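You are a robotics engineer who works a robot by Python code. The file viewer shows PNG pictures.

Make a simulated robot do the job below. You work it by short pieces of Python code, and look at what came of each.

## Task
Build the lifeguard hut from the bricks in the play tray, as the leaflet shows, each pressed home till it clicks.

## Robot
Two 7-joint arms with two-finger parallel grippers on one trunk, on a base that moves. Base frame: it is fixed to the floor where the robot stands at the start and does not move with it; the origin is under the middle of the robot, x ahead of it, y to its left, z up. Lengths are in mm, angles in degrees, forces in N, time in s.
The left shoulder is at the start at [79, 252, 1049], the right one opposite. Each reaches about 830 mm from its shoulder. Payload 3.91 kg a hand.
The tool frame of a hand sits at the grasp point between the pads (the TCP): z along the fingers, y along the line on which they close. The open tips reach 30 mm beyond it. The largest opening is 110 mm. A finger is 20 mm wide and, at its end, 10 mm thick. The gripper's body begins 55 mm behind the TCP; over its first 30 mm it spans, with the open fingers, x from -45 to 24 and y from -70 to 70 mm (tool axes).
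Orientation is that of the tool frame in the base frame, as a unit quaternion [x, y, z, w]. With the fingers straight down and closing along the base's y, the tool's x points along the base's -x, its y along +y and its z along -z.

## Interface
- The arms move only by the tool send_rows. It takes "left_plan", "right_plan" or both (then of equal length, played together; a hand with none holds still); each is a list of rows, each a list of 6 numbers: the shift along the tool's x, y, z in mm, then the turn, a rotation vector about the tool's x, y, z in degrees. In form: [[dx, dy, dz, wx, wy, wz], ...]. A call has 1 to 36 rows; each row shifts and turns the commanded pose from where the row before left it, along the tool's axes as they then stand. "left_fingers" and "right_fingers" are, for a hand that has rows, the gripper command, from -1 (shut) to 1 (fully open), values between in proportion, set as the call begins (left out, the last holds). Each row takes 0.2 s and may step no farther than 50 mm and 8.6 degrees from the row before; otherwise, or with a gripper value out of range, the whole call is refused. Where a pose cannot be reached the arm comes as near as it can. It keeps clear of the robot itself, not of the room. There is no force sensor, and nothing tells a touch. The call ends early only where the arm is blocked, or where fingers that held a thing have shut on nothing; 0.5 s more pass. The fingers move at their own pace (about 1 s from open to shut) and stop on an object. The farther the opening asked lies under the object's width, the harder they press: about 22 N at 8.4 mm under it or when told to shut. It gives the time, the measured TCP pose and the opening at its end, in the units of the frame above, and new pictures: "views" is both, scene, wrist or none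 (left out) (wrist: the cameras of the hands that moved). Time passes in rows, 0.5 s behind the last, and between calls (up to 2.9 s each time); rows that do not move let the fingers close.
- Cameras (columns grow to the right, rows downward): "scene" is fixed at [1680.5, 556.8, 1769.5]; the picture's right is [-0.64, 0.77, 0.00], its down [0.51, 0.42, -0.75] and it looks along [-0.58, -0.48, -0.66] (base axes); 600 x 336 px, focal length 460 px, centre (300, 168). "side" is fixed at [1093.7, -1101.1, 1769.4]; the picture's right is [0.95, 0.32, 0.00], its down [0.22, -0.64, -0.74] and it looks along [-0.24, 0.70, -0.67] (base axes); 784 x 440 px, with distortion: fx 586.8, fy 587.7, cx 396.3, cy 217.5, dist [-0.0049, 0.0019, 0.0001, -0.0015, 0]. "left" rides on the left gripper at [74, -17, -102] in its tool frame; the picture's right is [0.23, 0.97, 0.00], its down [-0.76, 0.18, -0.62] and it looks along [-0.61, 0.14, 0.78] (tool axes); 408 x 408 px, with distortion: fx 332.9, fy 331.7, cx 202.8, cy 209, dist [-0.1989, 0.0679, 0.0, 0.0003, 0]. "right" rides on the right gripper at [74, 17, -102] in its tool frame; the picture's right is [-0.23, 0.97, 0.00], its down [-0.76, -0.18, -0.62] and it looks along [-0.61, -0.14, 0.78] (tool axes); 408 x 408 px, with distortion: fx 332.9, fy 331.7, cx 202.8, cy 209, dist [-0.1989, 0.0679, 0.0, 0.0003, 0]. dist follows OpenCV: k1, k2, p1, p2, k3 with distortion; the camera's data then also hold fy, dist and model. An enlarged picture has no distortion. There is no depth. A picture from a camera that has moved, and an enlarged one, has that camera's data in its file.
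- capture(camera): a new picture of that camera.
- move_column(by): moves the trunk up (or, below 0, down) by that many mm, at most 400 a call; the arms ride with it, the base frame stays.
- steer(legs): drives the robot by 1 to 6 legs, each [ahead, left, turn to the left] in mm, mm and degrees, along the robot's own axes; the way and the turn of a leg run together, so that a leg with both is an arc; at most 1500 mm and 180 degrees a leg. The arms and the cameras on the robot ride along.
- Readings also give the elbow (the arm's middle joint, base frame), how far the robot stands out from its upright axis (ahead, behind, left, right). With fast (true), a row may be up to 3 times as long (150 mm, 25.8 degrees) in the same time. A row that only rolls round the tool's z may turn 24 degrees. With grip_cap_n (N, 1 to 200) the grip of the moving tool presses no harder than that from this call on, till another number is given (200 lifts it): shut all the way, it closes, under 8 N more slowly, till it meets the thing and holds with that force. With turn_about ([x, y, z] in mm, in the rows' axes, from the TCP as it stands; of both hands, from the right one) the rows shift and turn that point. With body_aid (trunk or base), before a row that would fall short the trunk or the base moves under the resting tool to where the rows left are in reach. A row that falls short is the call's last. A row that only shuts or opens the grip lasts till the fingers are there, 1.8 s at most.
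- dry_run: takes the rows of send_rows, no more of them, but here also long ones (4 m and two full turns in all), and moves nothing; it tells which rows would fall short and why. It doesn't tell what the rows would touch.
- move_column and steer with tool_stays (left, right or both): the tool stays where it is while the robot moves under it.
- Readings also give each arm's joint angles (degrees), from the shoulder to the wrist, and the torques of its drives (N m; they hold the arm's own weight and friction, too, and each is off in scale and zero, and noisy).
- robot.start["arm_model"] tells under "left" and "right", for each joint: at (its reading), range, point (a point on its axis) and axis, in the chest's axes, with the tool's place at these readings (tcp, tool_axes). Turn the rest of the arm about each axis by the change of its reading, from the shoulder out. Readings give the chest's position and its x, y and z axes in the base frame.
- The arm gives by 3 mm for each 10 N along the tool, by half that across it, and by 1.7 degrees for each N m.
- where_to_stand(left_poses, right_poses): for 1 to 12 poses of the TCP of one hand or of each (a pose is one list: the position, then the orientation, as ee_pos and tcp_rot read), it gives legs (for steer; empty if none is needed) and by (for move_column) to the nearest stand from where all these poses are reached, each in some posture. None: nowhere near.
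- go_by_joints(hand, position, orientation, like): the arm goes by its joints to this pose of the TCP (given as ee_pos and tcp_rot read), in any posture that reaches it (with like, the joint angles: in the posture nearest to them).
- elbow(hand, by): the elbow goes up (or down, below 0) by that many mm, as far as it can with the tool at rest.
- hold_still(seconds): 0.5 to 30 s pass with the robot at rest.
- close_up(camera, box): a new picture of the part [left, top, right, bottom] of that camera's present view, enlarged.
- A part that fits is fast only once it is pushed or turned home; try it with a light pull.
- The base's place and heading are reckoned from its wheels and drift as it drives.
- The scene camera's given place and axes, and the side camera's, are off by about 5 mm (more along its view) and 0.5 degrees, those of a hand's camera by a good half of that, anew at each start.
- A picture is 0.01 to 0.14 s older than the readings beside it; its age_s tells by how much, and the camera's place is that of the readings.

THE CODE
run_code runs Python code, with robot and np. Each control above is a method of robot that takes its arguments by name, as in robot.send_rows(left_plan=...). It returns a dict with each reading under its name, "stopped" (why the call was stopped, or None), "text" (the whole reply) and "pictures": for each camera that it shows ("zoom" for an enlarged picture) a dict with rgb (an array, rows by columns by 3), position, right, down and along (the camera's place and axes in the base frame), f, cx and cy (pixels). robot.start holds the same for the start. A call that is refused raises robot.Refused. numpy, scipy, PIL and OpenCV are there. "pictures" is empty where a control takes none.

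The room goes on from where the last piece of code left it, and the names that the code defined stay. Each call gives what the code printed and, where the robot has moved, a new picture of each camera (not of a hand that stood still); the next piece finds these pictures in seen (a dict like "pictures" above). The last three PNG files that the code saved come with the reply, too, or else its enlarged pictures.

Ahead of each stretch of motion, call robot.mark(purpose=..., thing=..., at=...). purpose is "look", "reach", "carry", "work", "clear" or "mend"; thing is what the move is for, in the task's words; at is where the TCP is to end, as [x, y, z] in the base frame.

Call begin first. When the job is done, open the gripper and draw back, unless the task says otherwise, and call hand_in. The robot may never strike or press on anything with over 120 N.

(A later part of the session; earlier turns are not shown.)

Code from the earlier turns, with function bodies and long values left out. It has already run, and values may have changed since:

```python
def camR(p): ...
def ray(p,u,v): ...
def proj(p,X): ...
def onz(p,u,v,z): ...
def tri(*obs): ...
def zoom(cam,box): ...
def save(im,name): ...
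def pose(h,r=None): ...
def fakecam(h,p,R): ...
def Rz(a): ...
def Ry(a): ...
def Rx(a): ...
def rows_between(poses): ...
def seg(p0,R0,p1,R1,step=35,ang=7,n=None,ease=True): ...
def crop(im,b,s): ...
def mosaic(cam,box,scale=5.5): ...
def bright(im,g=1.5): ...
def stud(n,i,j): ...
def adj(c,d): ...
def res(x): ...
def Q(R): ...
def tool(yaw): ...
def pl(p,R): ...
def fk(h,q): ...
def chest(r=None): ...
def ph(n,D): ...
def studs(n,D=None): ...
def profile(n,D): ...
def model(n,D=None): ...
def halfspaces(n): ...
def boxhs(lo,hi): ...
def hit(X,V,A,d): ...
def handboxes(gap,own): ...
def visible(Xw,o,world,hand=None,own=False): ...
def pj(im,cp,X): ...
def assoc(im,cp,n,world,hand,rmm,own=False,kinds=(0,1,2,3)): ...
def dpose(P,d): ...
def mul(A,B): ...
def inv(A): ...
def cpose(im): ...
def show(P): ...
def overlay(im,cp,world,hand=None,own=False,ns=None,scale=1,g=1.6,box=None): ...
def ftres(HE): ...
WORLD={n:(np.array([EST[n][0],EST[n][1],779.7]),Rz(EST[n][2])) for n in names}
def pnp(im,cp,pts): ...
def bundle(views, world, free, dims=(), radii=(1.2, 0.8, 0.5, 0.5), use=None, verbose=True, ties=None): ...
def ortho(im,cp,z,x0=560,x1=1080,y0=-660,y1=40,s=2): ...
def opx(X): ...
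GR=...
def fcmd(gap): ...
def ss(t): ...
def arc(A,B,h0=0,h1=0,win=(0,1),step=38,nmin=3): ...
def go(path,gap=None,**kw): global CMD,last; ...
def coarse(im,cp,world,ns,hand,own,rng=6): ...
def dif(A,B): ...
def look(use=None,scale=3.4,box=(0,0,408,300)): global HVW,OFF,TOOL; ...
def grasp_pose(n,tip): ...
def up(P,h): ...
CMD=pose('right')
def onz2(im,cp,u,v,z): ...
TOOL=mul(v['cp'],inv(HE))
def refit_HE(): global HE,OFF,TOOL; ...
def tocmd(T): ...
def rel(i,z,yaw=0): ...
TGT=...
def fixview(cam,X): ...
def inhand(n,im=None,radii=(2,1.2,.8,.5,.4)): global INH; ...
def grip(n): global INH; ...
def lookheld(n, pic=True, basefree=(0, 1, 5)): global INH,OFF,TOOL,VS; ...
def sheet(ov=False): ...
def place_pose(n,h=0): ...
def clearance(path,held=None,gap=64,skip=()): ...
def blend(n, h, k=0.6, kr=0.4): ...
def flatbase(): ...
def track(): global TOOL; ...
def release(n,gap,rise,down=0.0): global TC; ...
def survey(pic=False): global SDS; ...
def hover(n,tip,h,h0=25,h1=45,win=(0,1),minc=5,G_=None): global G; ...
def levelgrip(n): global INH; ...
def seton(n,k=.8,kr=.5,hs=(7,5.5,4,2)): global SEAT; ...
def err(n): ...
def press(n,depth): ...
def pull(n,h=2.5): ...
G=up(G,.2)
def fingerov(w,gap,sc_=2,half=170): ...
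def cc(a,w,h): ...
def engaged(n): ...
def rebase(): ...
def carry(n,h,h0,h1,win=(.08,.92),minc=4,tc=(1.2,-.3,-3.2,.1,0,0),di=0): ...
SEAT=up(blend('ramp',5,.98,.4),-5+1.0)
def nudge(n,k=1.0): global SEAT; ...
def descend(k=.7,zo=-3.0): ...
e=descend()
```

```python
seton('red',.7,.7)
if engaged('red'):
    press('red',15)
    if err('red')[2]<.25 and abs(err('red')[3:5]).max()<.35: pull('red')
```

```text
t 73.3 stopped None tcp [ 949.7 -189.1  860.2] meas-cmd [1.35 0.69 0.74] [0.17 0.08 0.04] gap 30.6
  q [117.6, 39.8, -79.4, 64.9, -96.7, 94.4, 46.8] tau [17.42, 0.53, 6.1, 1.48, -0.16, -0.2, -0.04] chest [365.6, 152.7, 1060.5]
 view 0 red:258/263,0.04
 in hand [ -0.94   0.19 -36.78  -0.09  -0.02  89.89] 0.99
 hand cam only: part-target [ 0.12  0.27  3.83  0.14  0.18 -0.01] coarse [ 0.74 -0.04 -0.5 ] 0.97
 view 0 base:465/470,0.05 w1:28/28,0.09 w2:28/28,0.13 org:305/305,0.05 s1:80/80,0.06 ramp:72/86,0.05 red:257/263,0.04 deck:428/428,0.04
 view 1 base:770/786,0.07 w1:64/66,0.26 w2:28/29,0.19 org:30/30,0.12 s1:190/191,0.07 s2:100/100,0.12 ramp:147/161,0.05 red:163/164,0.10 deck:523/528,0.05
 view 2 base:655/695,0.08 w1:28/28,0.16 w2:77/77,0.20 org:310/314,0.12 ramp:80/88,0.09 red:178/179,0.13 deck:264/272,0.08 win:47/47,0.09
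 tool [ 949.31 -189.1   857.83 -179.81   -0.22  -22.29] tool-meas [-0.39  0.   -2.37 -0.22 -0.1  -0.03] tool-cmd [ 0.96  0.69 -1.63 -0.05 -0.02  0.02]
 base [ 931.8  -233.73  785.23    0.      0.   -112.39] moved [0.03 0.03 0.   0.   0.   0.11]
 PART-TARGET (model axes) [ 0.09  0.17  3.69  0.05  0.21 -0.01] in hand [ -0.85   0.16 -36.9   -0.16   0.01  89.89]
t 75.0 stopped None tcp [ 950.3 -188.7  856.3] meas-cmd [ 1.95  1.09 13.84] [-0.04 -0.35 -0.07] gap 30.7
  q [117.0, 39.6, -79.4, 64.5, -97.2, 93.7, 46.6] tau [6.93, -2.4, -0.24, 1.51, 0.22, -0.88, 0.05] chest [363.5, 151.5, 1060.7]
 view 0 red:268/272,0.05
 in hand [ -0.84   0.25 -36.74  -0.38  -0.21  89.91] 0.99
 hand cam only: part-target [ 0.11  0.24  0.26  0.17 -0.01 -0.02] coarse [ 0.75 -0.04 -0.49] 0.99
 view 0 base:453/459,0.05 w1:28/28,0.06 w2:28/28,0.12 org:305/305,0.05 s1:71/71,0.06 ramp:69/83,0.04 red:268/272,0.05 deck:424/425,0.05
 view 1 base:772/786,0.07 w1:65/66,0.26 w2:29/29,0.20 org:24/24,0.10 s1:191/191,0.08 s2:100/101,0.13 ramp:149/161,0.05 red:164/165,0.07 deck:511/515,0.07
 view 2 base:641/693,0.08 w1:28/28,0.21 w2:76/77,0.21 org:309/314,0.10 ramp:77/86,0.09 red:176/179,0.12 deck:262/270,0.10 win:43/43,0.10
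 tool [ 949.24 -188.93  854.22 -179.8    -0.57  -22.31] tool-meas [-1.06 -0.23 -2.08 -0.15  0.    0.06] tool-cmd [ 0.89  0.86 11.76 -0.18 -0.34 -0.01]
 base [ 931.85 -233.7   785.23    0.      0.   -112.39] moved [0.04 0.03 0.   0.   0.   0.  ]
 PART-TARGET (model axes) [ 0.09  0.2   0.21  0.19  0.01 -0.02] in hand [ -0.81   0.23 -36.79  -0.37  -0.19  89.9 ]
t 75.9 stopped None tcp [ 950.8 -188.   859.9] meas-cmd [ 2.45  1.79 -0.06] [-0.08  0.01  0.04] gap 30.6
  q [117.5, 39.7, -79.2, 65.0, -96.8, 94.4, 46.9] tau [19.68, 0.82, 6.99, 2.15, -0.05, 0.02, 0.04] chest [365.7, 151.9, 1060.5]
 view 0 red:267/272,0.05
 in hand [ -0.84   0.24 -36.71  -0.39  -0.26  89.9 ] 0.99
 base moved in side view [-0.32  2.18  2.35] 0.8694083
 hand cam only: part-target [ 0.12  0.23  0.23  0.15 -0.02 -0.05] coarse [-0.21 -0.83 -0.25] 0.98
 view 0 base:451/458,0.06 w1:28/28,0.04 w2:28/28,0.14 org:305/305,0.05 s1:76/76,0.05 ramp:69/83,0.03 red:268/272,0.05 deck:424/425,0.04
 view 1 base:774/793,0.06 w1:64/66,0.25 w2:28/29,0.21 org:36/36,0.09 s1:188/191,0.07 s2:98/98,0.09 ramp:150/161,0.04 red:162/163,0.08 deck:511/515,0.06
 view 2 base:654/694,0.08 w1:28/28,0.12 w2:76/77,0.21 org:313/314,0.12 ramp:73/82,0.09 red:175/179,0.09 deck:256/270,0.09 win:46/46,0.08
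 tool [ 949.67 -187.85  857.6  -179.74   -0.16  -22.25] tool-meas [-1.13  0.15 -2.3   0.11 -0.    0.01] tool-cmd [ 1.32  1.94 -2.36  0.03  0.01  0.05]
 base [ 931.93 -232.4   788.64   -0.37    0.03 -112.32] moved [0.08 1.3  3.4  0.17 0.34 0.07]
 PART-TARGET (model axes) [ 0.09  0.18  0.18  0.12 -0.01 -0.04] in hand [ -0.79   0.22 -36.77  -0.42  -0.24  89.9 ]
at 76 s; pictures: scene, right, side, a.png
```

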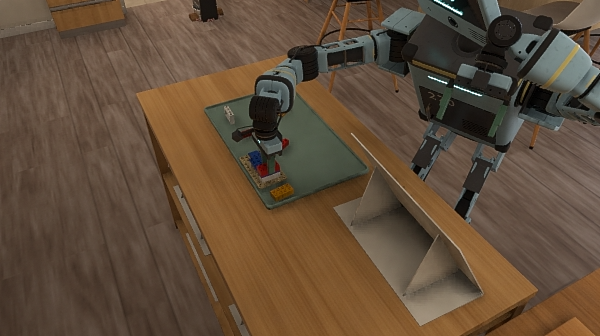

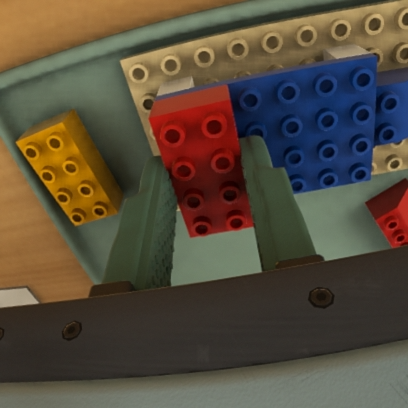

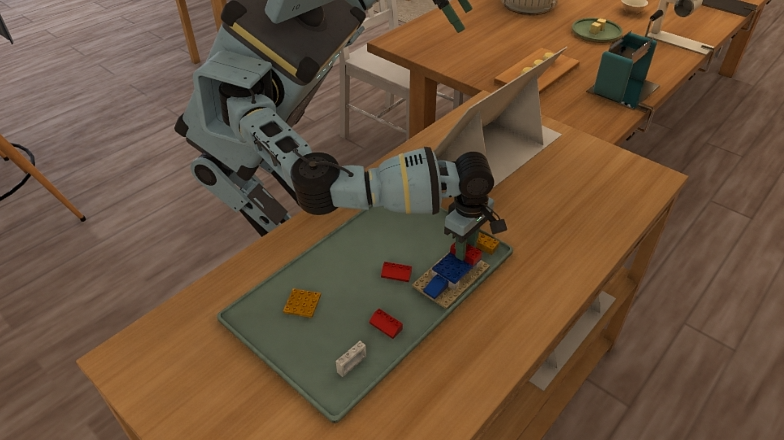

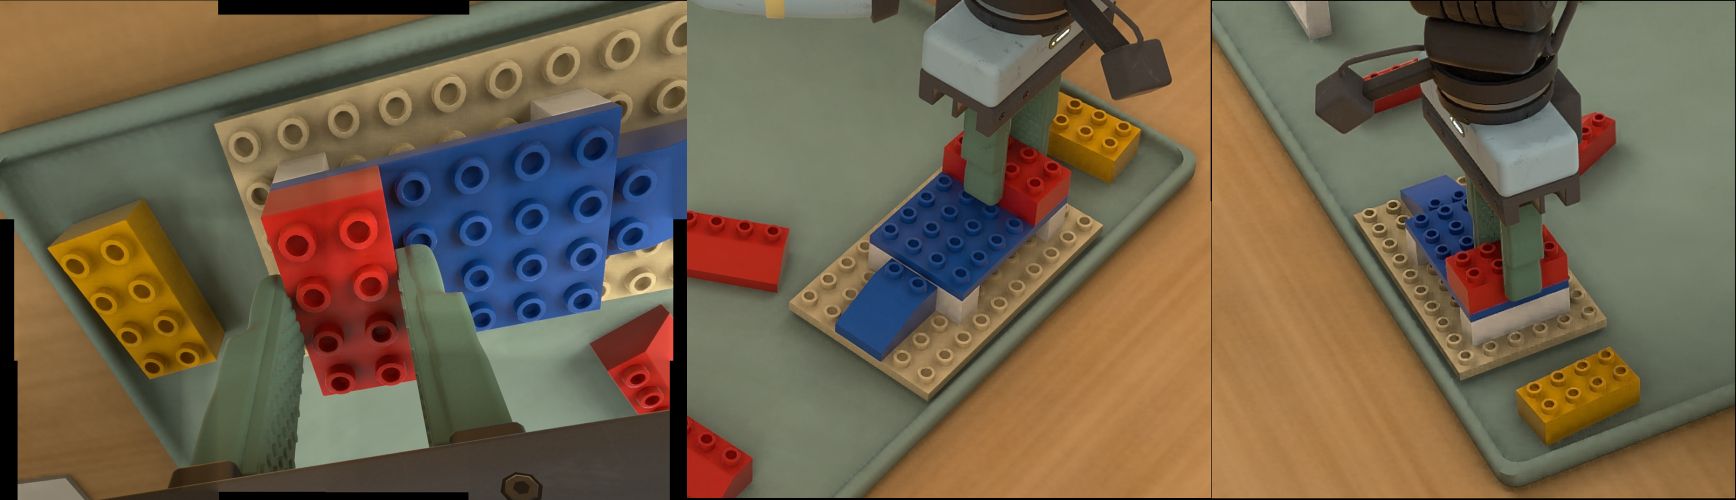

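```python
TGT['win']=rel(4,32,180); GR['win']=(180,0,80)
release('red',80,22,down=-1.0); rebase()
hover('win',10,42,h0=25,h1=35)
```

```text
t 76.4 stopped None tcp [ 949.5 -189.2  856.6] meas-cmd [1.15 0.59 0.14] [-0.1  -0.1   0.04] gap 30.6
  q [117.1, 39.9, -79.2, 65.2, -97.0, 94.1, 47.0] tau [19.52, 0.03, 6.79, 1.75, -0.03, 0.07, 0.09] chest [365.7, 151.7, 1060.5]
t 78.5 stopped None tcp [ 948.9 -189.6  877.5] meas-cmd [ 0.55  0.19 -0.96] [ 0.01 -0.12  0.04] gap 79.8
  q [119.0, 39.9, -78.7, 65.1, -96.4, 96.2, 47.0] tau [19.0, -0.62, 6.67, 1.47, -0.02, -0.01, 0.04] chest [365.7, 151.8, 1060.5]
 base [ 931.38 -233.5   785.23    0.      0.   -112.39] moved [-0.55 -1.09  0.    0.    0.   -0.07]
 clearance red:23.5 red:22.3 red:17 red:14.7 red:16.3 red:18.8 red:25.8 deck:41.5 deck:45.9 ramp:49 win:40.9 win:31 win:27.9 win:24.3 win:20.4 win:16.6 win:14.4 win:12.2
t 82.4 stopped None tcp [ 807.7 -511.7  871.3] meas-cmd [1.07 1.61 0.97] [ 0.25 -0.04  0.19] gap 79.8
  q [117.2, 71.4, -78.2, 56.9, -94.8, 94.1, 9.4] tau [11.97, 1.66, 6.22, 1.93, 0.07, -0.09, 0.1] chest [365.3, 150.9, 1059.9]
 view 0 s1:20/20,0.05 s2:183/192,0.06 win:208/213,0.04
 coarse [-0.99  0.76  1.  ] 0.99 tool [ 806.99 -512.02  867.94 -179.81   -0.11  -24.2 ] tool-meas [-0.71 -0.32 -3.36 -0.1  -0.13 -0.07] tool-cmd [ 0.36  1.29 -2.4   0.15 -0.17  0.12] mount [  74.26   18.57 -102.04  -38.46   -0.09  103.13]
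 tool-grasp [-0.96 -0.65 42.7   0.12 -0.18  0.06]
at 82 s; pictures: scene, right, side, a.png
```

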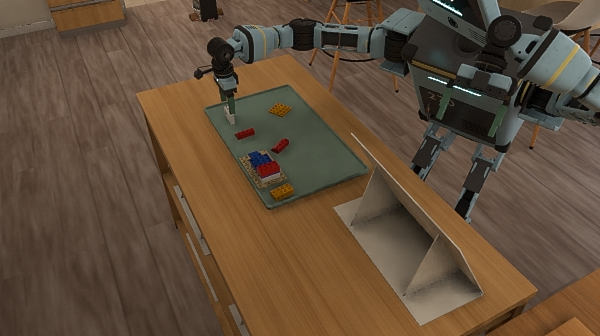

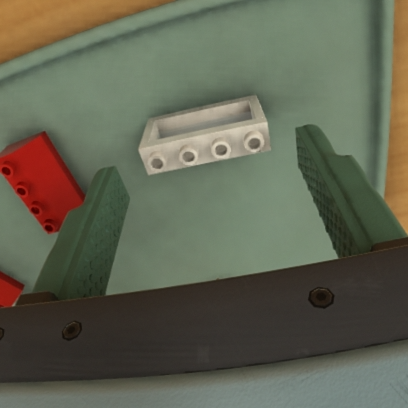

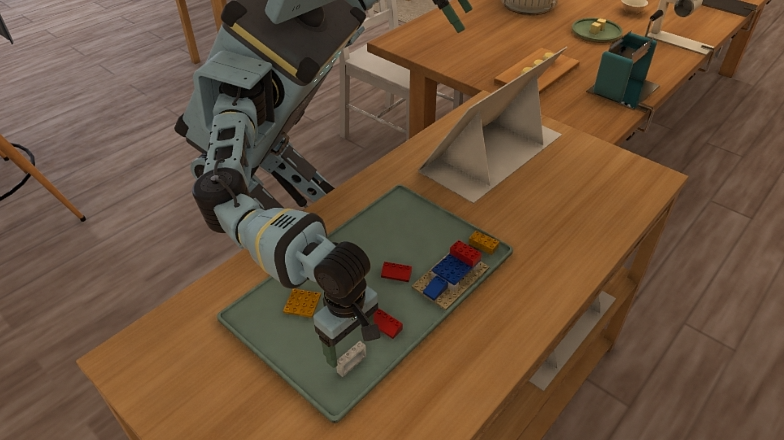

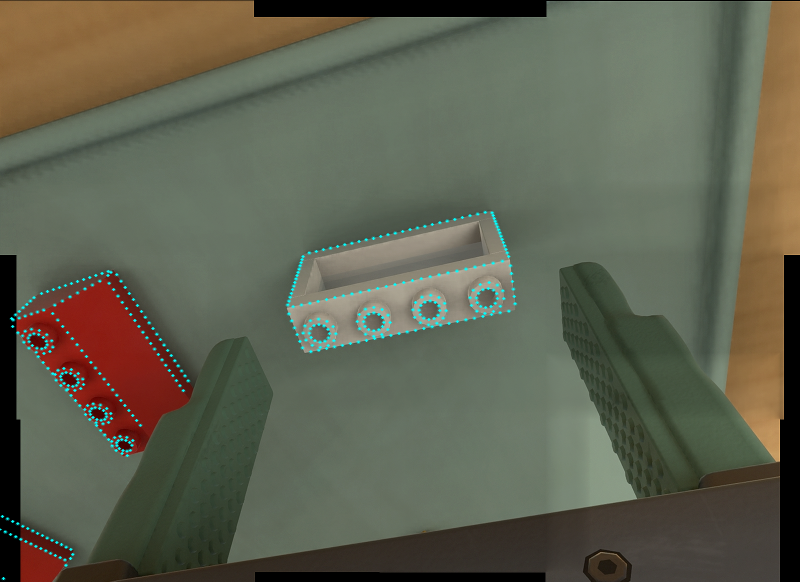

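```python
def descend(k=.7,zo=-2.8,nmin=3):
    d=dif(G,TOOL); d[:2]*=k; d[3:]*=.4; d[2]=G[0][2]-zo-CMD[0][2]
    go(arc(CMD,dpose(CMD,d),-4,10,nmin=nmin)); look(); e=dif(TOOL,G); print(' tool-grasp',e); return e
e=descend(nmin=4); assert np.linalg.norm(e[:2])<2 and -2<e[2]<2
levelgrip('win')
carry('win',10,75,45,tc=(1.0,0,-3.1,.1,0,.1))
```

```text
t 83.6 stopped None tcp [ 808.2 -511.9  827.4] meas-cmd [ 0.9   0.95 -0.63] [ 0.3  -0.11  0.21] gap 79.8
  q [111.7, 71.1, -78.7, 56.6, -93.2, 88.4, 9.4] tau [12.06, 3.57, 6.22, 1.47, 0.04, -0.07, 0.03] chest [365.3, 151.0, 1059.9]
 view 0 s2:95/101,0.04 win:199/204,0.04
 coarse [-0.24 -1.33 -0.5 ] 0.91 tool [ 807.98 -511.18  824.88 -179.87   -0.11  -24.17] tool-meas [-0.22  0.72 -2.52 -0.15 -0.1  -0.04] tool-cmd [ 0.67  1.68 -3.15  0.15 -0.21  0.17] mount [  73.77   16.49 -103.03  -38.52   -0.03  103.08]
 tool-grasp [ 0.03  0.19 -0.35  0.07 -0.15  0.09]
t 84.7 stopped None tcp [ 808.1 -512.   827.4] meas-cmd [ 0.8   0.85 -0.63] [-0.12  0.1  -0.26] gap 63.1
  q [111.8, 70.9, -78.8, 56.5, -93.6, 88.7, 10.0] tau [12.11, 2.64, 6.39, 1.56, 0.02, -0.01, 0.05] chest [365.3, 151.0, 1059.9]
 view 0 win:160/165,0.04
 in hand [  -0.26    0.07  -39.25    0.29    0.01 -179.64] 0.88
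 held part [ 808.29 -511.3   785.63    0.42   -0.1   -23.81]
 clearance s2:48.4 s2:47.9 s2:40.7 s2:32.2 s2:24.7 s2:24 s2:30.8 s2:37 s2:41.6 ramp:38.3 deck:33.6 deck:28.6 deck:24.9 deck:20.2 deck:15.1 deck:10.1 deck:5.6
t 88.5 stopped None tcp [ 935.9 -226.9  871.6] meas-cmd [ 2.59 -0.49  1.62] [-0.17  0.12 -0.41] gap 63.1
  q [119.2, 44.6, -80.4, 66.9, -95.2, 95.5, -44.9] tau [17.93, 0.29, 6.77, 1.59, 0.01, -0.09, 0.06] chest [365.6, 150.7, 1058.9]
 view 0 win:159/165,0.04
 in hand [  -0.2    -0.02  -39.53    0.27   -0.25 -179.67] 0.98
 hand cam only: part-target [ 0.23 -1.14 11.06  0.43 -0.12 -0.47] coarse [ 0.13 -0.49  0.25] 0.9
 view 0 base:407/413,0.06 w2:64/64,0.04 s1:11/11,0.06 ramp:54/67,0.05 red:303/305,0.05 deck:145/146,0.05 win:160/165,0.05
 view 1 base:758/771,0.07 w1:66/66,0.24 w2:28/29,0.15 org:102/102,0.05 s1:191/191,0.07 s2:96/96,0.12 ramp:149/161,0.06 red:21/21,0.05 deck:339/349,0.07 win:56/60,0.16
 view 2 base:614/669,0.09 w1:16/16,0.10 w2:77/77,0.20 org:310/314,0.13 s1:124/126,0.11 red:303/311,0.16 deck:118/118,0.13 win:34/38,0.22
 tool [ 935.63 -226.47  867.84 -179.84    0.13   66.81] tool-meas [-0.27  0.43 -3.76  0.07  0.01  0.06] tool-cmd [ 2.31 -0.06 -2.15 -0.11  0.13 -0.35]
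 base [ 931.36 -233.5   785.23    0.      0.   -112.4 ] moved [-0.02 -0.01  0.    0.    0.   -0.01]
 PART-TARGET (model axes) [ 0.21 -1.13 11.12  0.45 -0.04 -0.49] in hand [  -0.18   -0.02  -39.48    0.29   -0.17 -179.7 ]
at 88 s; pictures: scene, right, side, a.png
```

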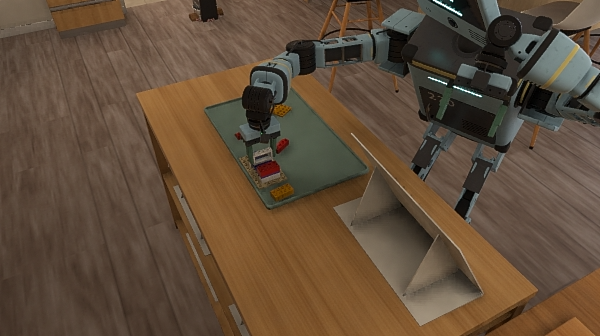

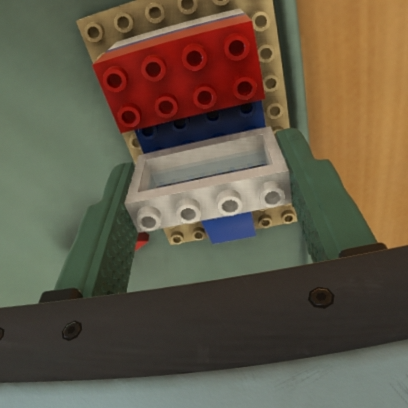

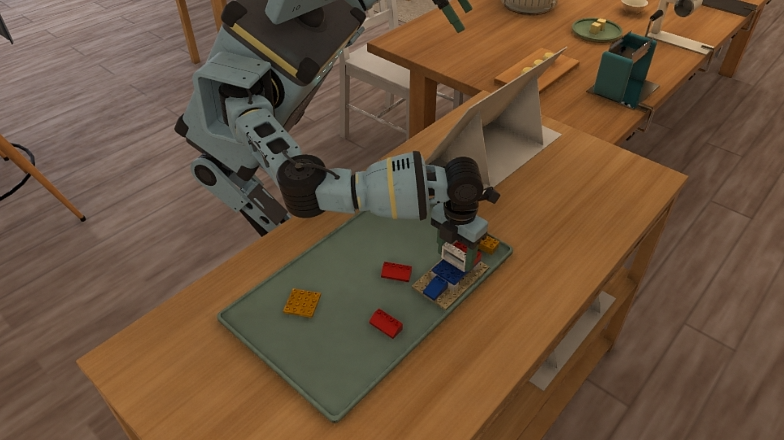

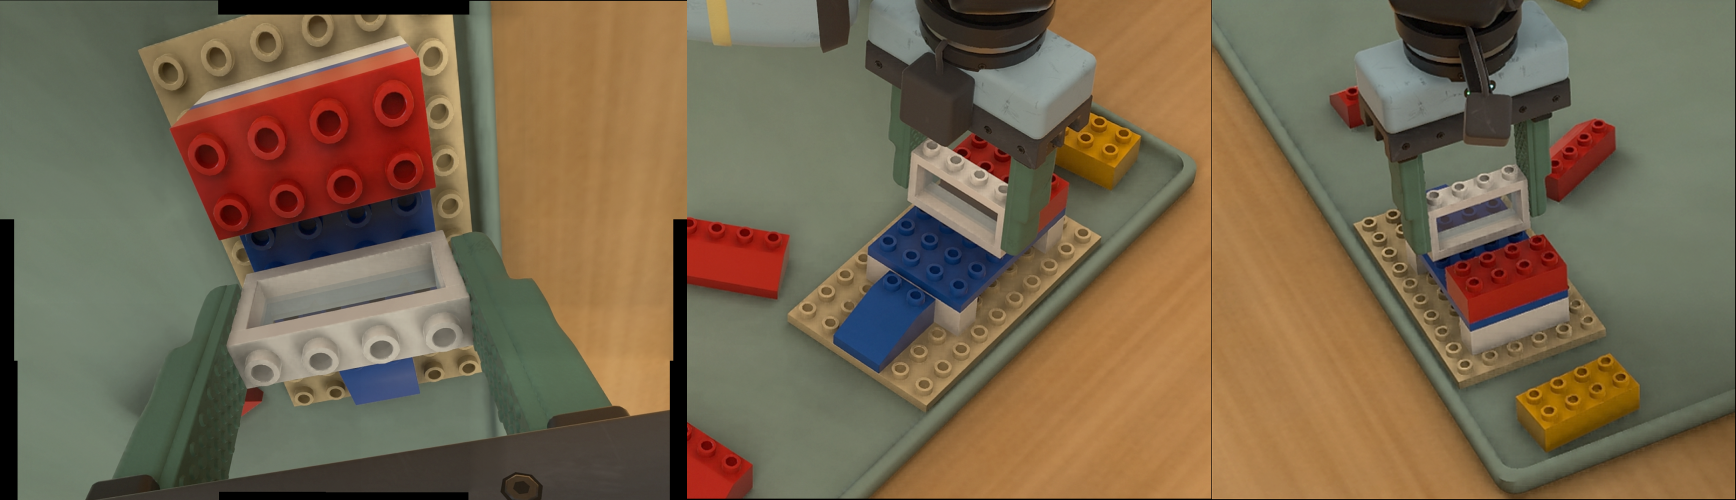

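```python
def seton(n,k=.8,kr=.5,hs=(7,5.5,4,2),zo=-3.1):
    global SEAT
    SEAT=up(blend(n,5,k,kr),-5+dif(TOOL,CMD)[2]-zo); go([up(SEAT,h) for h in hs]); lookheld(n)
def seated(n): return err(n)[2]<.3 and abs(err(n)[3:5]).max()<.4
seton('win',.35,.5)
if engaged('win'):
    press('win',9)
    if seated('win'): pull('win')
```

```text
t 89.6 stopped None tcp [ 934.5 -224.1  862.6] meas-cmd [1.72 2.16 0.78] [ 0.03  0.38 -0.09] gap 63.1
  q [118.4, 44.8, -80.5, 67.4, -95.4, 94.7, -45.1] tau [16.43, 0.66, 6.14, 1.88, -0.02, -0.13, 0.06] chest [365.4, 150.8, 1058.9]
 view 0 win:159/165,0.04
 in hand [  -0.18   -0.03  -39.52    0.3    -0.22 -179.67] 0.99
 hand cam only: part-target [ 0.14 -0.03  3.4   0.41 -0.09  0.  ] coarse [-0.38  2.2  -1.25] 0.93
 view 0 base:453/457,0.06 w2:64/64,0.04 s1:11/11,0.06 ramp:98/106,0.05 red:302/305,0.05 deck:125/126,0.05 win:159/165,0.05
 view 1 base:734/752,0.06 w1:66/66,0.29 w2:28/28,0.17 org:94/94,0.07 s1:190/191,0.08 s2:101/101,0.12 ramp:148/161,0.06 red:12/12,0.07 deck:310/313,0.07 win:56/61,0.14
 view 2 base:617/662,0.07 w1:12/12,0.12 w2:77/77,0.20 org:312/314,0.12 s1:114/115,0.10 red:306/311,0.14 deck:103/103,0.10 win:36/41,0.16
 tool [ 934.66 -225.95  860.15 -179.89    0.13   67.32] tool-meas [ 0.16 -1.85 -2.45 -0.04 -0.11  0.  ] tool-cmd [ 1.88  0.31 -1.67 -0.02  0.28 -0.08]
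 base [ 931.48 -233.34  785.23    0.      0.   -112.35] moved [0.12 0.17 0.   0.   0.   0.05]
 PART-TARGET (model axes) [ 0.08 -0.01  3.36  0.43 -0.05 -0.03] in hand [  -0.13   -0.05  -39.55    0.32   -0.18 -179.7 ]
t 90.8 stopped None tcp [ 934.9 -225.   859.6] meas-cmd [2.12 1.26 8.78] [-0.17 -0.16 -0.09] gap 63.1
  q [117.9, 45.1, -80.4, 67.8, -95.8, 93.9, -45.0] tau [10.97, -0.56, 2.22, 1.35, 0.26, 0.3, 0.02] chest [364.5, 151.1, 1059.0]
 view 0 win:161/165,0.04
 in hand [  -0.17    0.01  -39.49    0.25   -0.18 -179.63] 0.99
 hand cam only: part-target [ 0.12 -0.04 -0.02 -0.12 -0.21  0.03] coarse [ 1.11 -1.19  0.27] 0.93
 view 0 base:464/466,0.06 w2:64/64,0.04 s1:11/11,0.09 ramp:95/104,0.04 red:302/305,0.05 deck:137/140,0.05 win:161/165,0.05
 view 1 base:729/745,0.06 w1:66/66,0.24 w2:28/28,0.13 org:93/93,0.07 s1:191/191,0.07 s2:102/102,0.13 ramp:147/161,0.05 red:11/11,0.04 deck:302/305,0.07 win:53/58,0.14
 view 2 base:610/658,0.08 w1:8/8,0.12 w2:77/77,0.22 org:310/314,0.12 s1:96/97,0.11 red:304/311,0.16 deck:100/100,0.11 win:22/27,0.20
 tool [ 934.27 -225.92  856.71  179.63   -0.04   67.3 ] tool-meas [-0.63 -0.92 -2.89  0.11 -0.07 -0.02] tool-cmd [ 1.49  0.34  5.9  -0.05 -0.23 -0.11]
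 base [ 931.46 -233.34  785.23    0.      0.   -112.36] moved [-0.03 -0.01  0.    0.    0.   -0.01]
 PART-TARGET (model axes) [ 0.09 -0.03 -0.   -0.1  -0.16 -0.02] in hand [  -0.13   -0.    -39.48    0.27   -0.13 -179.68]
t 91.8 stopped None tcp [ 935.  -224.6  861.1] meas-cmd [ 2.22  1.66 -1.22] [-0.1   0.16 -0.09] gap 63.1
  q [118.2, 45.1, -80.3, 67.9, -95.6, 94.5, -44.9] tau [19.2, 0.04, 6.94, 1.39, -0.03, 0.03, 0.03] chest [366.8, 151.3, 1059.3]
 view 0 win:163/165,0.04
 in hand [  -0.17   -0.01  -39.49    0.27   -0.18 -179.65] 0.99
 base moved in side view [-1.11  0.76  1.18] 0.87826246
 hand cam only: part-target [ 0.12 -0.03 -0.   -0.08 -0.19  0.02] coarse [ 0.74  1.01 -1.  ] 0.93
 view 0 base:463/467,0.06 w2:64/64,0.04 s1:11/11,0.08 ramp:95/104,0.04 red:303/305,0.05 deck:139/140,0.05 win:164/165,0.05
 view 1 base:738/749,0.06 w1:66/66,0.24 w2:28/28,0.18 org:95/95,0.06 s1:189/191,0.08 s2:101/101,0.12 ramp:149/161,0.05 red:11/11,0.12 deck:301/305,0.05 win:56/61,0.14
 view 2 base:627/658,0.08 w1:8/8,0.07 w2:76/77,0.20 org:309/314,0.13 s1:111/112,0.08 red:299/311,0.14 deck:100/100,0.11 win:22/27,0.16
 tool [ 933.98 -226.3   859.2   179.96    0.1    67.28] tool-meas [-1.02 -1.7  -1.9   0.05 -0.04 -0.03] tool-cmd [ 1.2  -0.04 -3.11 -0.05  0.12 -0.12]
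 base [ 930.74 -233.71  787.73   -0.31   -0.11 -112.38] moved [-0.72 -0.36  2.5   0.02  0.33 -0.02]
 PART-TARGET (model axes) [ 0.08 -0.02 -0.03 -0.08 -0.15 -0.  ] in hand [  -0.12   -0.01  -39.51    0.27   -0.14 -179.67]
at 92 s; pictures: scene, right, side, a.png
```

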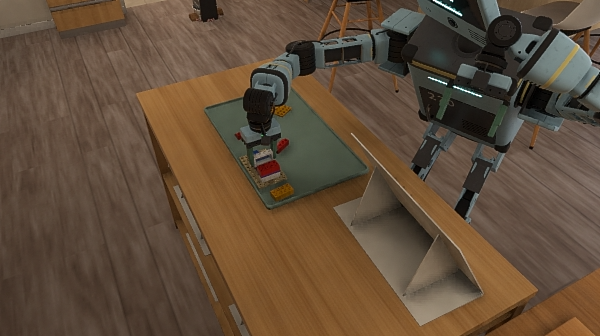

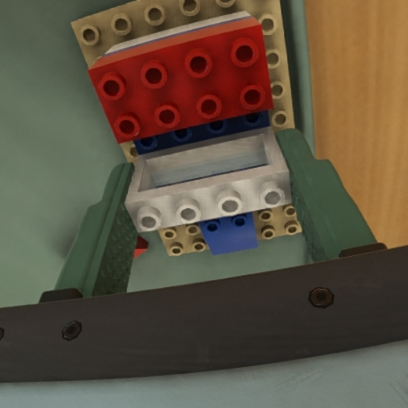

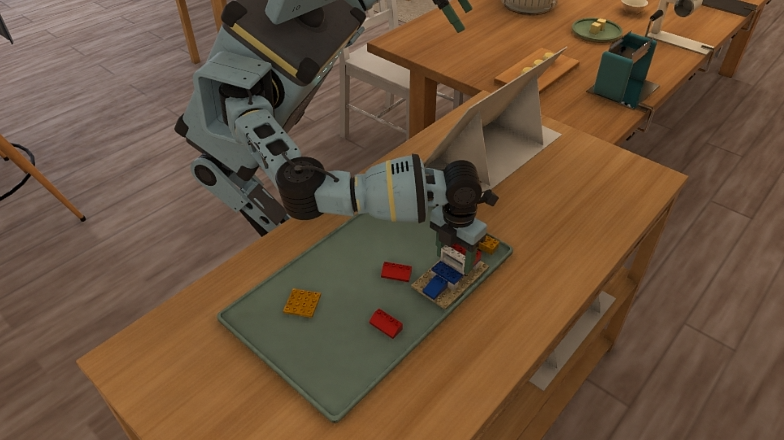

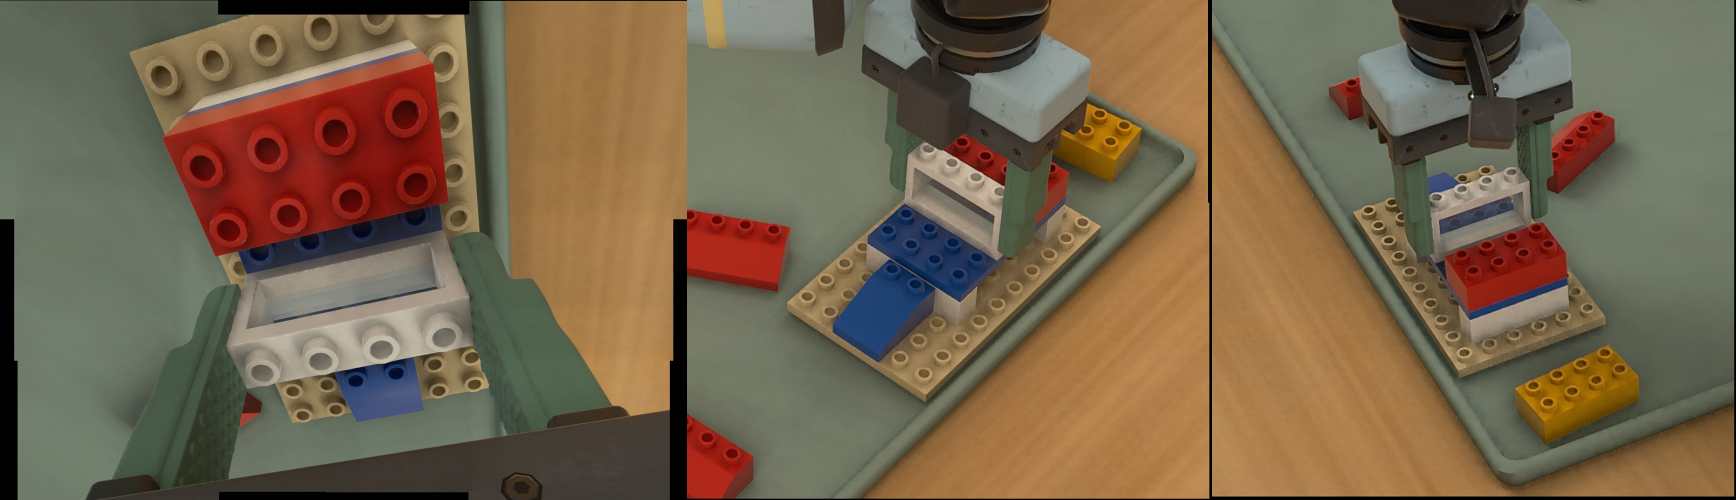

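```python
GR['org']=(0,0,78)
release('win',78,30,down=-.3); rebase()
hover('org',7,26,h0=25,h1=60)
```

```text
t 92.2 stopped None tcp [ 935.8 -226.7  860. ] meas-cmd [ 3.02 -0.44  0.48] [-0.1   0.16 -0.09] gap 63.1
  q [118.0, 45.1, -80.3, 67.9, -95.7, 94.3, -44.9] tau [18.26, 0.86, 7.56, 1.91, 0.0, -0.02, 0.05] chest [366.8, 151.3, 1059.3]
t 93.8 stopped None tcp [ 935.6 -226.5  889.9] meas-cmd [ 2.82 -0.24  0.38] [-0.04  0.06 -0.09] gap 77.8
  q [120.7, 44.8, -79.5, 67.3, -95.1, 97.4, -45.2] tau [17.53, -0.48, 6.74, 1.33, 0.09, 0.09, 0.01] chest [366.7, 151.4, 1059.4]
 base [ 931.04 -233.56  785.23    0.      0.   -112.41] moved [ 0.31  0.15  0.    0.    0.   -0.03]
 clearance win:6.9 win:9 win:20 red:26.5 org:29.6 org:11.7
t 95.6 stopped None tcp [ 978.4 -109.4  852.7] meas-cmd [2.7  1.65 1.37] [ 0.34 -0.01 -0.23] gap 77.8
  q [118.3, 27.4, -80.7, 55.3, -97.4, 93.2, -45.8] tau [20.62, 0.41, 6.34, 2.06, 0.09, -0.06, 0.1] chest [366.7, 151.3, 1059.4]
 view 0 base:341/346,0.05 w2:59/59,0.12 org:305/305,0.04 red:29/29,0.15 deck:54/54,0.13
 coarse [-1.67 -0.49  0.98] 0.94 tool [ 978.7  -111.08  848.29 -179.98   -0.29   73.27] tool-meas [ 0.3  -1.68 -4.41 -0.11  0.07  0.01] tool-cmd [ 3.   -0.03 -3.05  0.23  0.06 -0.22] mount [  72.97   17.68 -100.37  -38.65    0.09  103.05]
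 tool-grasp [ 1.8   0.01 26.05  0.28 -0.07 -0.1 ]
at 96 s; pictures: scene, right, side, a.png
```

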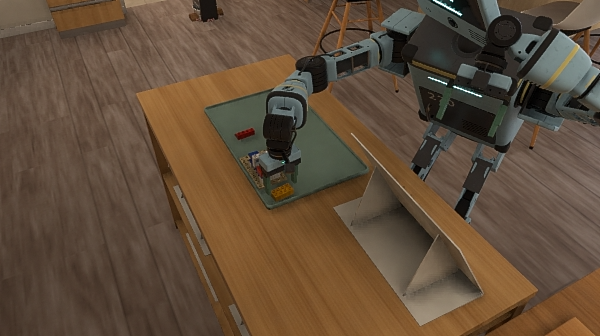

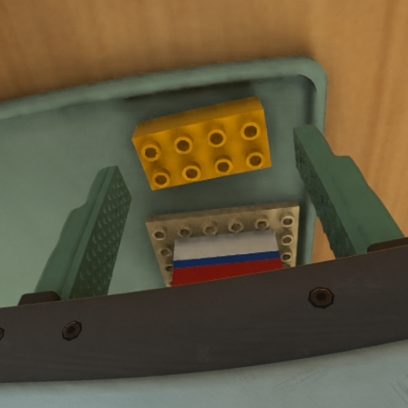

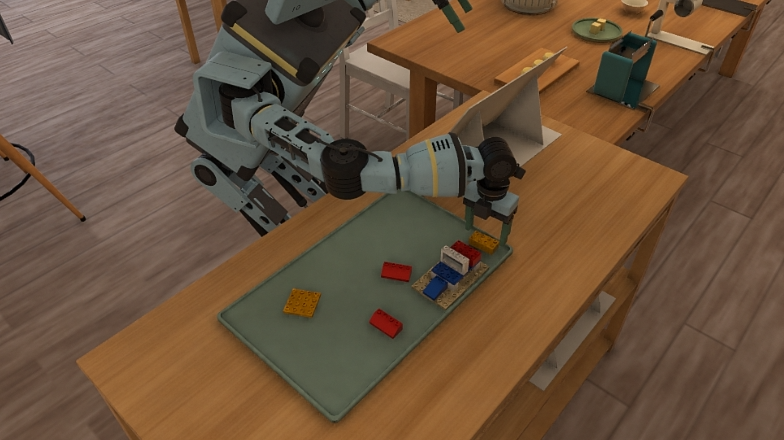

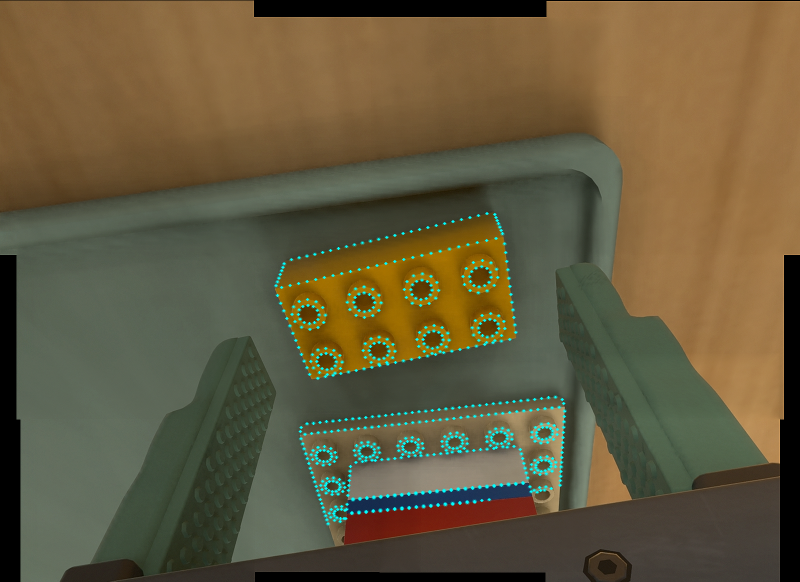

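```python
e=descend(k=.6,zo=-3.1); assert np.linalg.norm(e[:2])<2 and -2<e[2]<2
levelgrip('org')
carry('org',10,80,28,tc=(1.8,0,-3.1,.05,0.05,-.15))
```

```text
t 96.7 stopped None tcp [ 974.5 -110.   825. ] meas-cmd [-0.12  1.06 -0.33] [ 0.45 -0.04 -0.27] gap 77.8
  q [115.9, 27.7, -81.1, 56.0, -98.1, 90.8, -45.4] tau [20.36, 0.49, 5.95, 2.15, 0.03, 0.01, 0.06] chest [366.7, 151.3, 1059.4]
 view 0 base:206/210,0.06 w2:7/7,0.06 org:296/297,0.04
 coarse [-0.85  0.13  0.25] 0.95 tool [ 976.22 -110.47  821.9  -179.99   -0.34   73.24] tool-meas [ 1.72 -0.47 -3.1  -0.06  0.05 -0.02] tool-cmd [ 1.6   0.59 -3.43  0.39  0.01 -0.29] mount [  74.29   18.22 -102.26  -38.66   -0.07  103.14]
 tool-grasp [-0.68  0.63 -0.33  0.33 -0.09 -0.13]
t 97.7 stopped None tcp [ 974.7 -110.1  825. ] meas-cmd [ 0.08  0.96 -0.33] [ 0.09  0.26 -0.46] gap 62.7
  q [116.0, 27.4, -81.2, 55.5, -98.1, 91.1, -45.6] tau [20.39, 0.61, 6.08, 2.18, 0.05, 0.0, 0.04] chest [366.7, 151.3, 1059.4]
 view 0 org:277/277,0.03
 in hand [  0.59   0.16 -36.56   0.26  -0.17   0.11] 0.99
 held part [ 976.26 -110.87  785.34    0.25    0.17 -106.65]
 clearance base:29.2 red:23.2 red:15.2 red:15.4 red:5.3
t 99.2 stopped None tcp [ 950.2 -188.2  887.7] meas-cmd [2.66 0.58 1.5 ] [ 0.3   0.14 -0.32] gap 62.7
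  q [120.7, 39.7, -80.2, 64.6, -94.7, 96.5, -42.8] tau [19.18, 0.14, 6.72, 1.55, -0.04, -0.01, 0.02] chest [365.7, 152.2, 1060.6]
 view 0 org:265/277,0.05
 in hand [  0.52   0.23 -36.56   0.43  -0.     0.18] 0.98
 hand cam only: part-target [ 0.07 -0.25 11.43  0.31  0.5  -0.08] coarse [ 2.36 -0.16 -0.99] 0.92
 view 0 base:489/501,0.06 w2:64/64,0.08 org:267/278,0.05 s1:62/62,0.04 ramp:81/87,0.03 red:76/76,0.08 deck:54/54,0.06 win:152/153,0.05
 view 1 base:756/769,0.06 w1:65/66,0.27 w2:29/29,0.19 org:247/247,0.10 s1:188/189,0.08 s2:88/88,0.12 ramp:146/161,0.07 red:91/98,0.11 deck:334/343,0.08 win:213/226,0.10
 view 2 base:649/697,0.09 w1:28/28,0.22 w2:76/77,0.23 org:168/176,0.18 s1:11/11,0.15 s2:42/42,0.14 ramp:25/25,0.07 red:138/142,0.22 deck:141/143,0.12 win:35/35,0.09
 tool [ 949.04 -188.94  884.46 -179.87   -0.51   67.32] tool-meas [-1.16 -0.74 -3.24 -0.05 -0.04  0.  ] tool-cmd [ 1.5  -0.16 -1.74  0.25  0.1  -0.32]
 base [ 931.03 -233.58  785.23    0.      0.   -112.41] moved [-0.01 -0.02  0.    0.    0.   -0.  ]
 PART-TARGET (model axes) [ 0.   -0.25 11.55  0.22  0.54 -0.13] in hand [  0.46   0.21 -36.47   0.35   0.03   0.14]
at 99 s; pictures: scene, right, side, a.png
```

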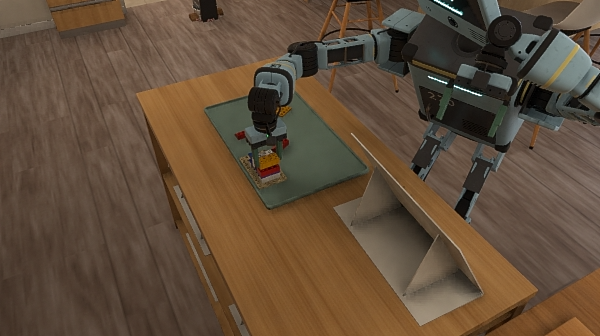

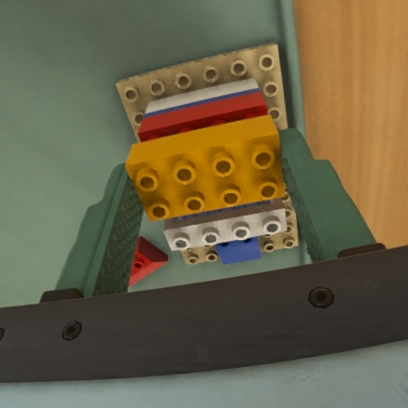

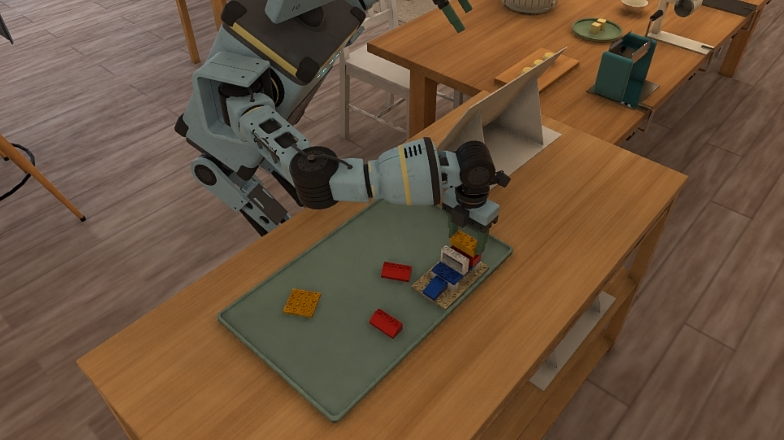

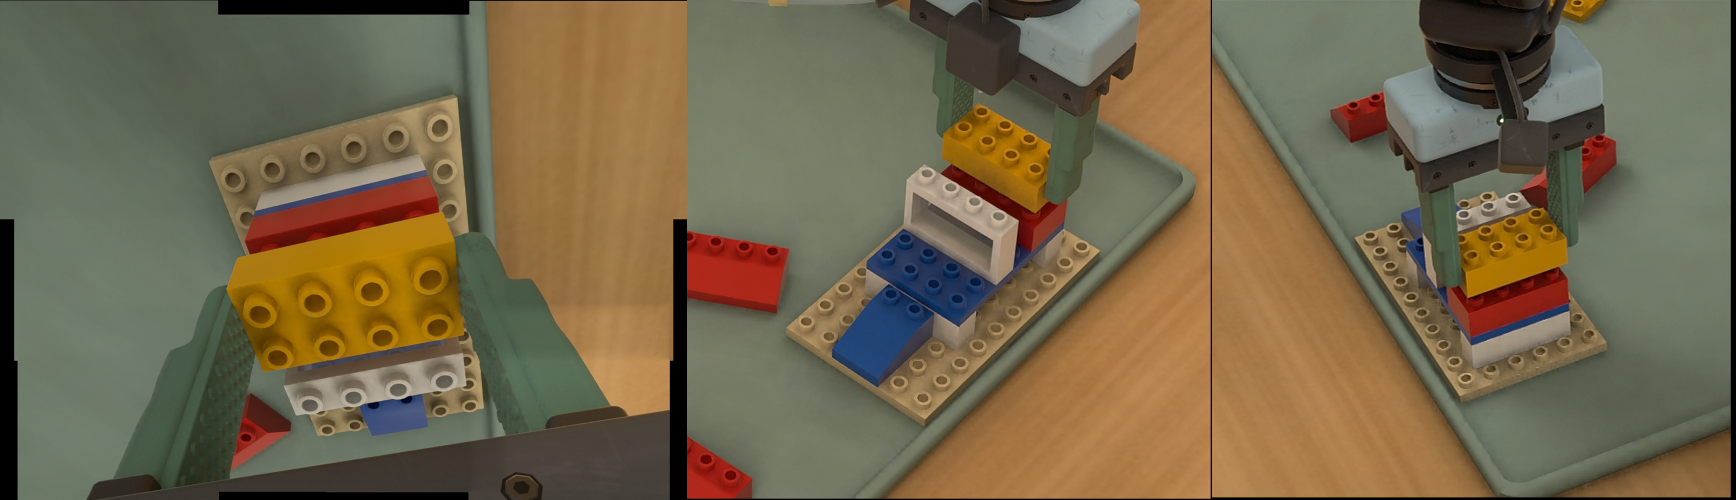

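```python
seton('org',.9,.6,hs=(8,5.5,4,2))
if engaged('org'):
    press('org',15)
    if seated('org'): pull('org',2)
```

```text
t 100.2 stopped None tcp [ 949.2 -187.9  878.5] meas-cmd [1.3  0.8  0.49] [ 0.01  0.08 -0.3 ] gap 62.7
  q [120.1, 39.4, -80.5, 64.1, -95.1, 96.1, -43.0] tau [17.84, -0.59, 6.08, 1.27, 0.09, -0.06, -0.01] chest [365.4, 152.2, 1060.6]
 view 0 org:270/276,0.04
 in hand [  0.45   0.14 -36.73   0.26   0.43   0.08] 0.98
 hand cam only: part-target [-0.07  0.03  3.31 -0.04  0.46 -0.08] coarse [-0.79  0.96 -0.25] 0.97
 view 0 base:452/463,0.06 w2:64/64,0.08 org:272/278,0.05 s1:53/53,0.05 ramp:38/43,0.05 red:64/64,0.09 deck:54/54,0.06 win:159/160,0.05
 view 1 base:759/769,0.06 w1:66/66,0.27 w2:29/29,0.19 org:247/248,0.10 s1:190/191,0.07 s2:93/93,0.11 ramp:149/161,0.06 red:54/54,0.15 deck:335/343,0.08 win:209/226,0.09
 view 2 base:646/692,0.07 w1:28/28,0.16 w2:77/77,0.24 org:148/157,0.19 s1:7/7,0.21 s2:33/33,0.08 ramp:14/14,0.02 red:82/82,0.22 deck:124/127,0.11 win:10/10,0.09
 tool [ 949.48 -188.86  876.5  -179.7    -0.03   67.4 ] tool-meas [ 0.28 -0.96 -2.    0.11  0.11 -0.01] tool-cmd [ 1.58 -0.16 -1.51  0.12  0.19 -0.31]
 base [ 930.89 -233.67  785.23    0.      0.   -112.43] moved [-0.15 -0.09  0.    0.    0.   -0.02]
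 PART-TARGET (model axes) [-0.18  0.07  3.56 -0.    0.34 -0.09] in hand [  0.35   0.18 -36.5    0.29   0.31   0.08]
t 101.7 stopped None tcp [ 949.9 -189.1  875.9] meas-cmd [ 2.   -0.4  14.89] [ 0.27 -0.3  -0.3 ] gap 62.7
  q [119.6, 39.4, -80.5, 64.0, -95.5, 95.3, -43.1] tau [5.72, -1.81, -0.31, 1.4, 0.35, -0.6, 0.06] chest [364.7, 152.4, 1059.8]
 view 0 org:269/277,0.04
 in hand [  0.48   0.08 -36.52  -0.03   0.33   0.09] 0.98
 hand cam only: part-target [-0.11  0.06 -0.23  0.07  0.51 -0.06] coarse [ 0.6  -1.21  0.5 ] 0.88
 view 0 base:391/400,0.06 w2:64/64,0.08 org:269/277,0.04 s1:43/43,0.04 ramp:23/24,0.21 red:64/64,0.08 deck:54/54,0.07 win:159/161,0.05
 view 1 base:759/769,0.06 w1:66/66,0.27 w2:29/29,0.22 org:247/247,0.09 s1:190/191,0.08 s2:92/93,0.14 ramp:149/161,0.06 red:51/51,0.12 deck:335/343,0.07 win:208/226,0.09
 view 2 base:648/691,0.08 w1:28/28,0.13 w2:77/77,0.22 org:153/160,0.16 s2:40/40,0.10 ramp:11/11,0.03 red:78/78,0.15 deck:121/125,0.09 win:7/7,0.11
 tool [ 949.33 -188.7   872.76  179.88   -0.16   67.41] tool-meas [-0.57  0.4  -3.14 -0.18  0.05 -0.  ] tool-cmd [ 1.43  0.01 11.75  0.09 -0.25 -0.3 ]
 base [ 930.9  -233.58  785.23    0.      0.   -112.44] moved [ 0.02  0.09  0.    0.    0.   -0.  ]
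 PART-TARGET (model axes) [-0.17  0.09 -0.06  0.15  0.35 -0.04] in hand [  0.45   0.12 -36.39   0.03   0.19   0.11]
t 102.7 stopped None tcp [ 949.8 -188.   877.8] meas-cmd [ 1.9   0.7  -0.21] [ 0.36  0.18 -0.3 ] gap 62.7
  q [119.8, 39.4, -80.4, 64.1, -95.2, 96.0, -43.0] tau [19.89, -0.68, 7.14, 1.75, -0.02, 0.07, 0.06] chest [365.5, 150.6, 1061.0]
 view 0 org:271/277,0.04
 in hand [  0.49   0.07 -36.52  -0.06   0.33   0.08] 0.98
 hand cam only: part-target [-0.12  0.06 -0.2   0.01  0.48 -0.07] coarse [-0.79  0.96 -0.25] 0.92
 view 0 base:393/400,0.06 w2:63/64,0.08 org:270/277,0.04 s1:48/48,0.12 ramp:23/24,0.13 red:64/64,0.08 deck:54/54,0.07 win:159/161,0.05
 view 1 base:758/772,0.06 w1:66/66,0.23 w2:29/29,0.20 org:248/248,0.10 s1:191/191,0.07 s2:91/92,0.16 ramp:148/161,0.05 red:51/51,0.11 deck:338/343,0.07 win:205/226,0.08
 view 2 base:649/692,0.10 w1:28/28,0.15 w2:77/77,0.23 org:139/144,0.19 s1:6/6,0.19 s2:29/29,0.08 ramp:9/9,0.04 red:78/78,0.11 deck:124/125,0.13 win:5/5,0.06
 tool [ 949.81 -188.88  874.12 -179.57   -0.05   67.36] tool-meas [ 0.01 -0.88 -3.68 -0.17  0.13 -0.05] tool-cmd [ 1.91 -0.18 -3.89  0.19  0.3  -0.35]
 base [ 930.52 -233.57  786.66   -0.51   -0.09 -112.49] moved [-0.39  0.01  1.42  0.11  0.51 -0.05]
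 PART-TARGET (model axes) [-0.17  0.1  -0.07  0.11  0.42 -0.02] in hand [  0.45   0.1  -36.42   0.03   0.28   0.12]
at 103 s; pictures: scene, right, side, a.png
```

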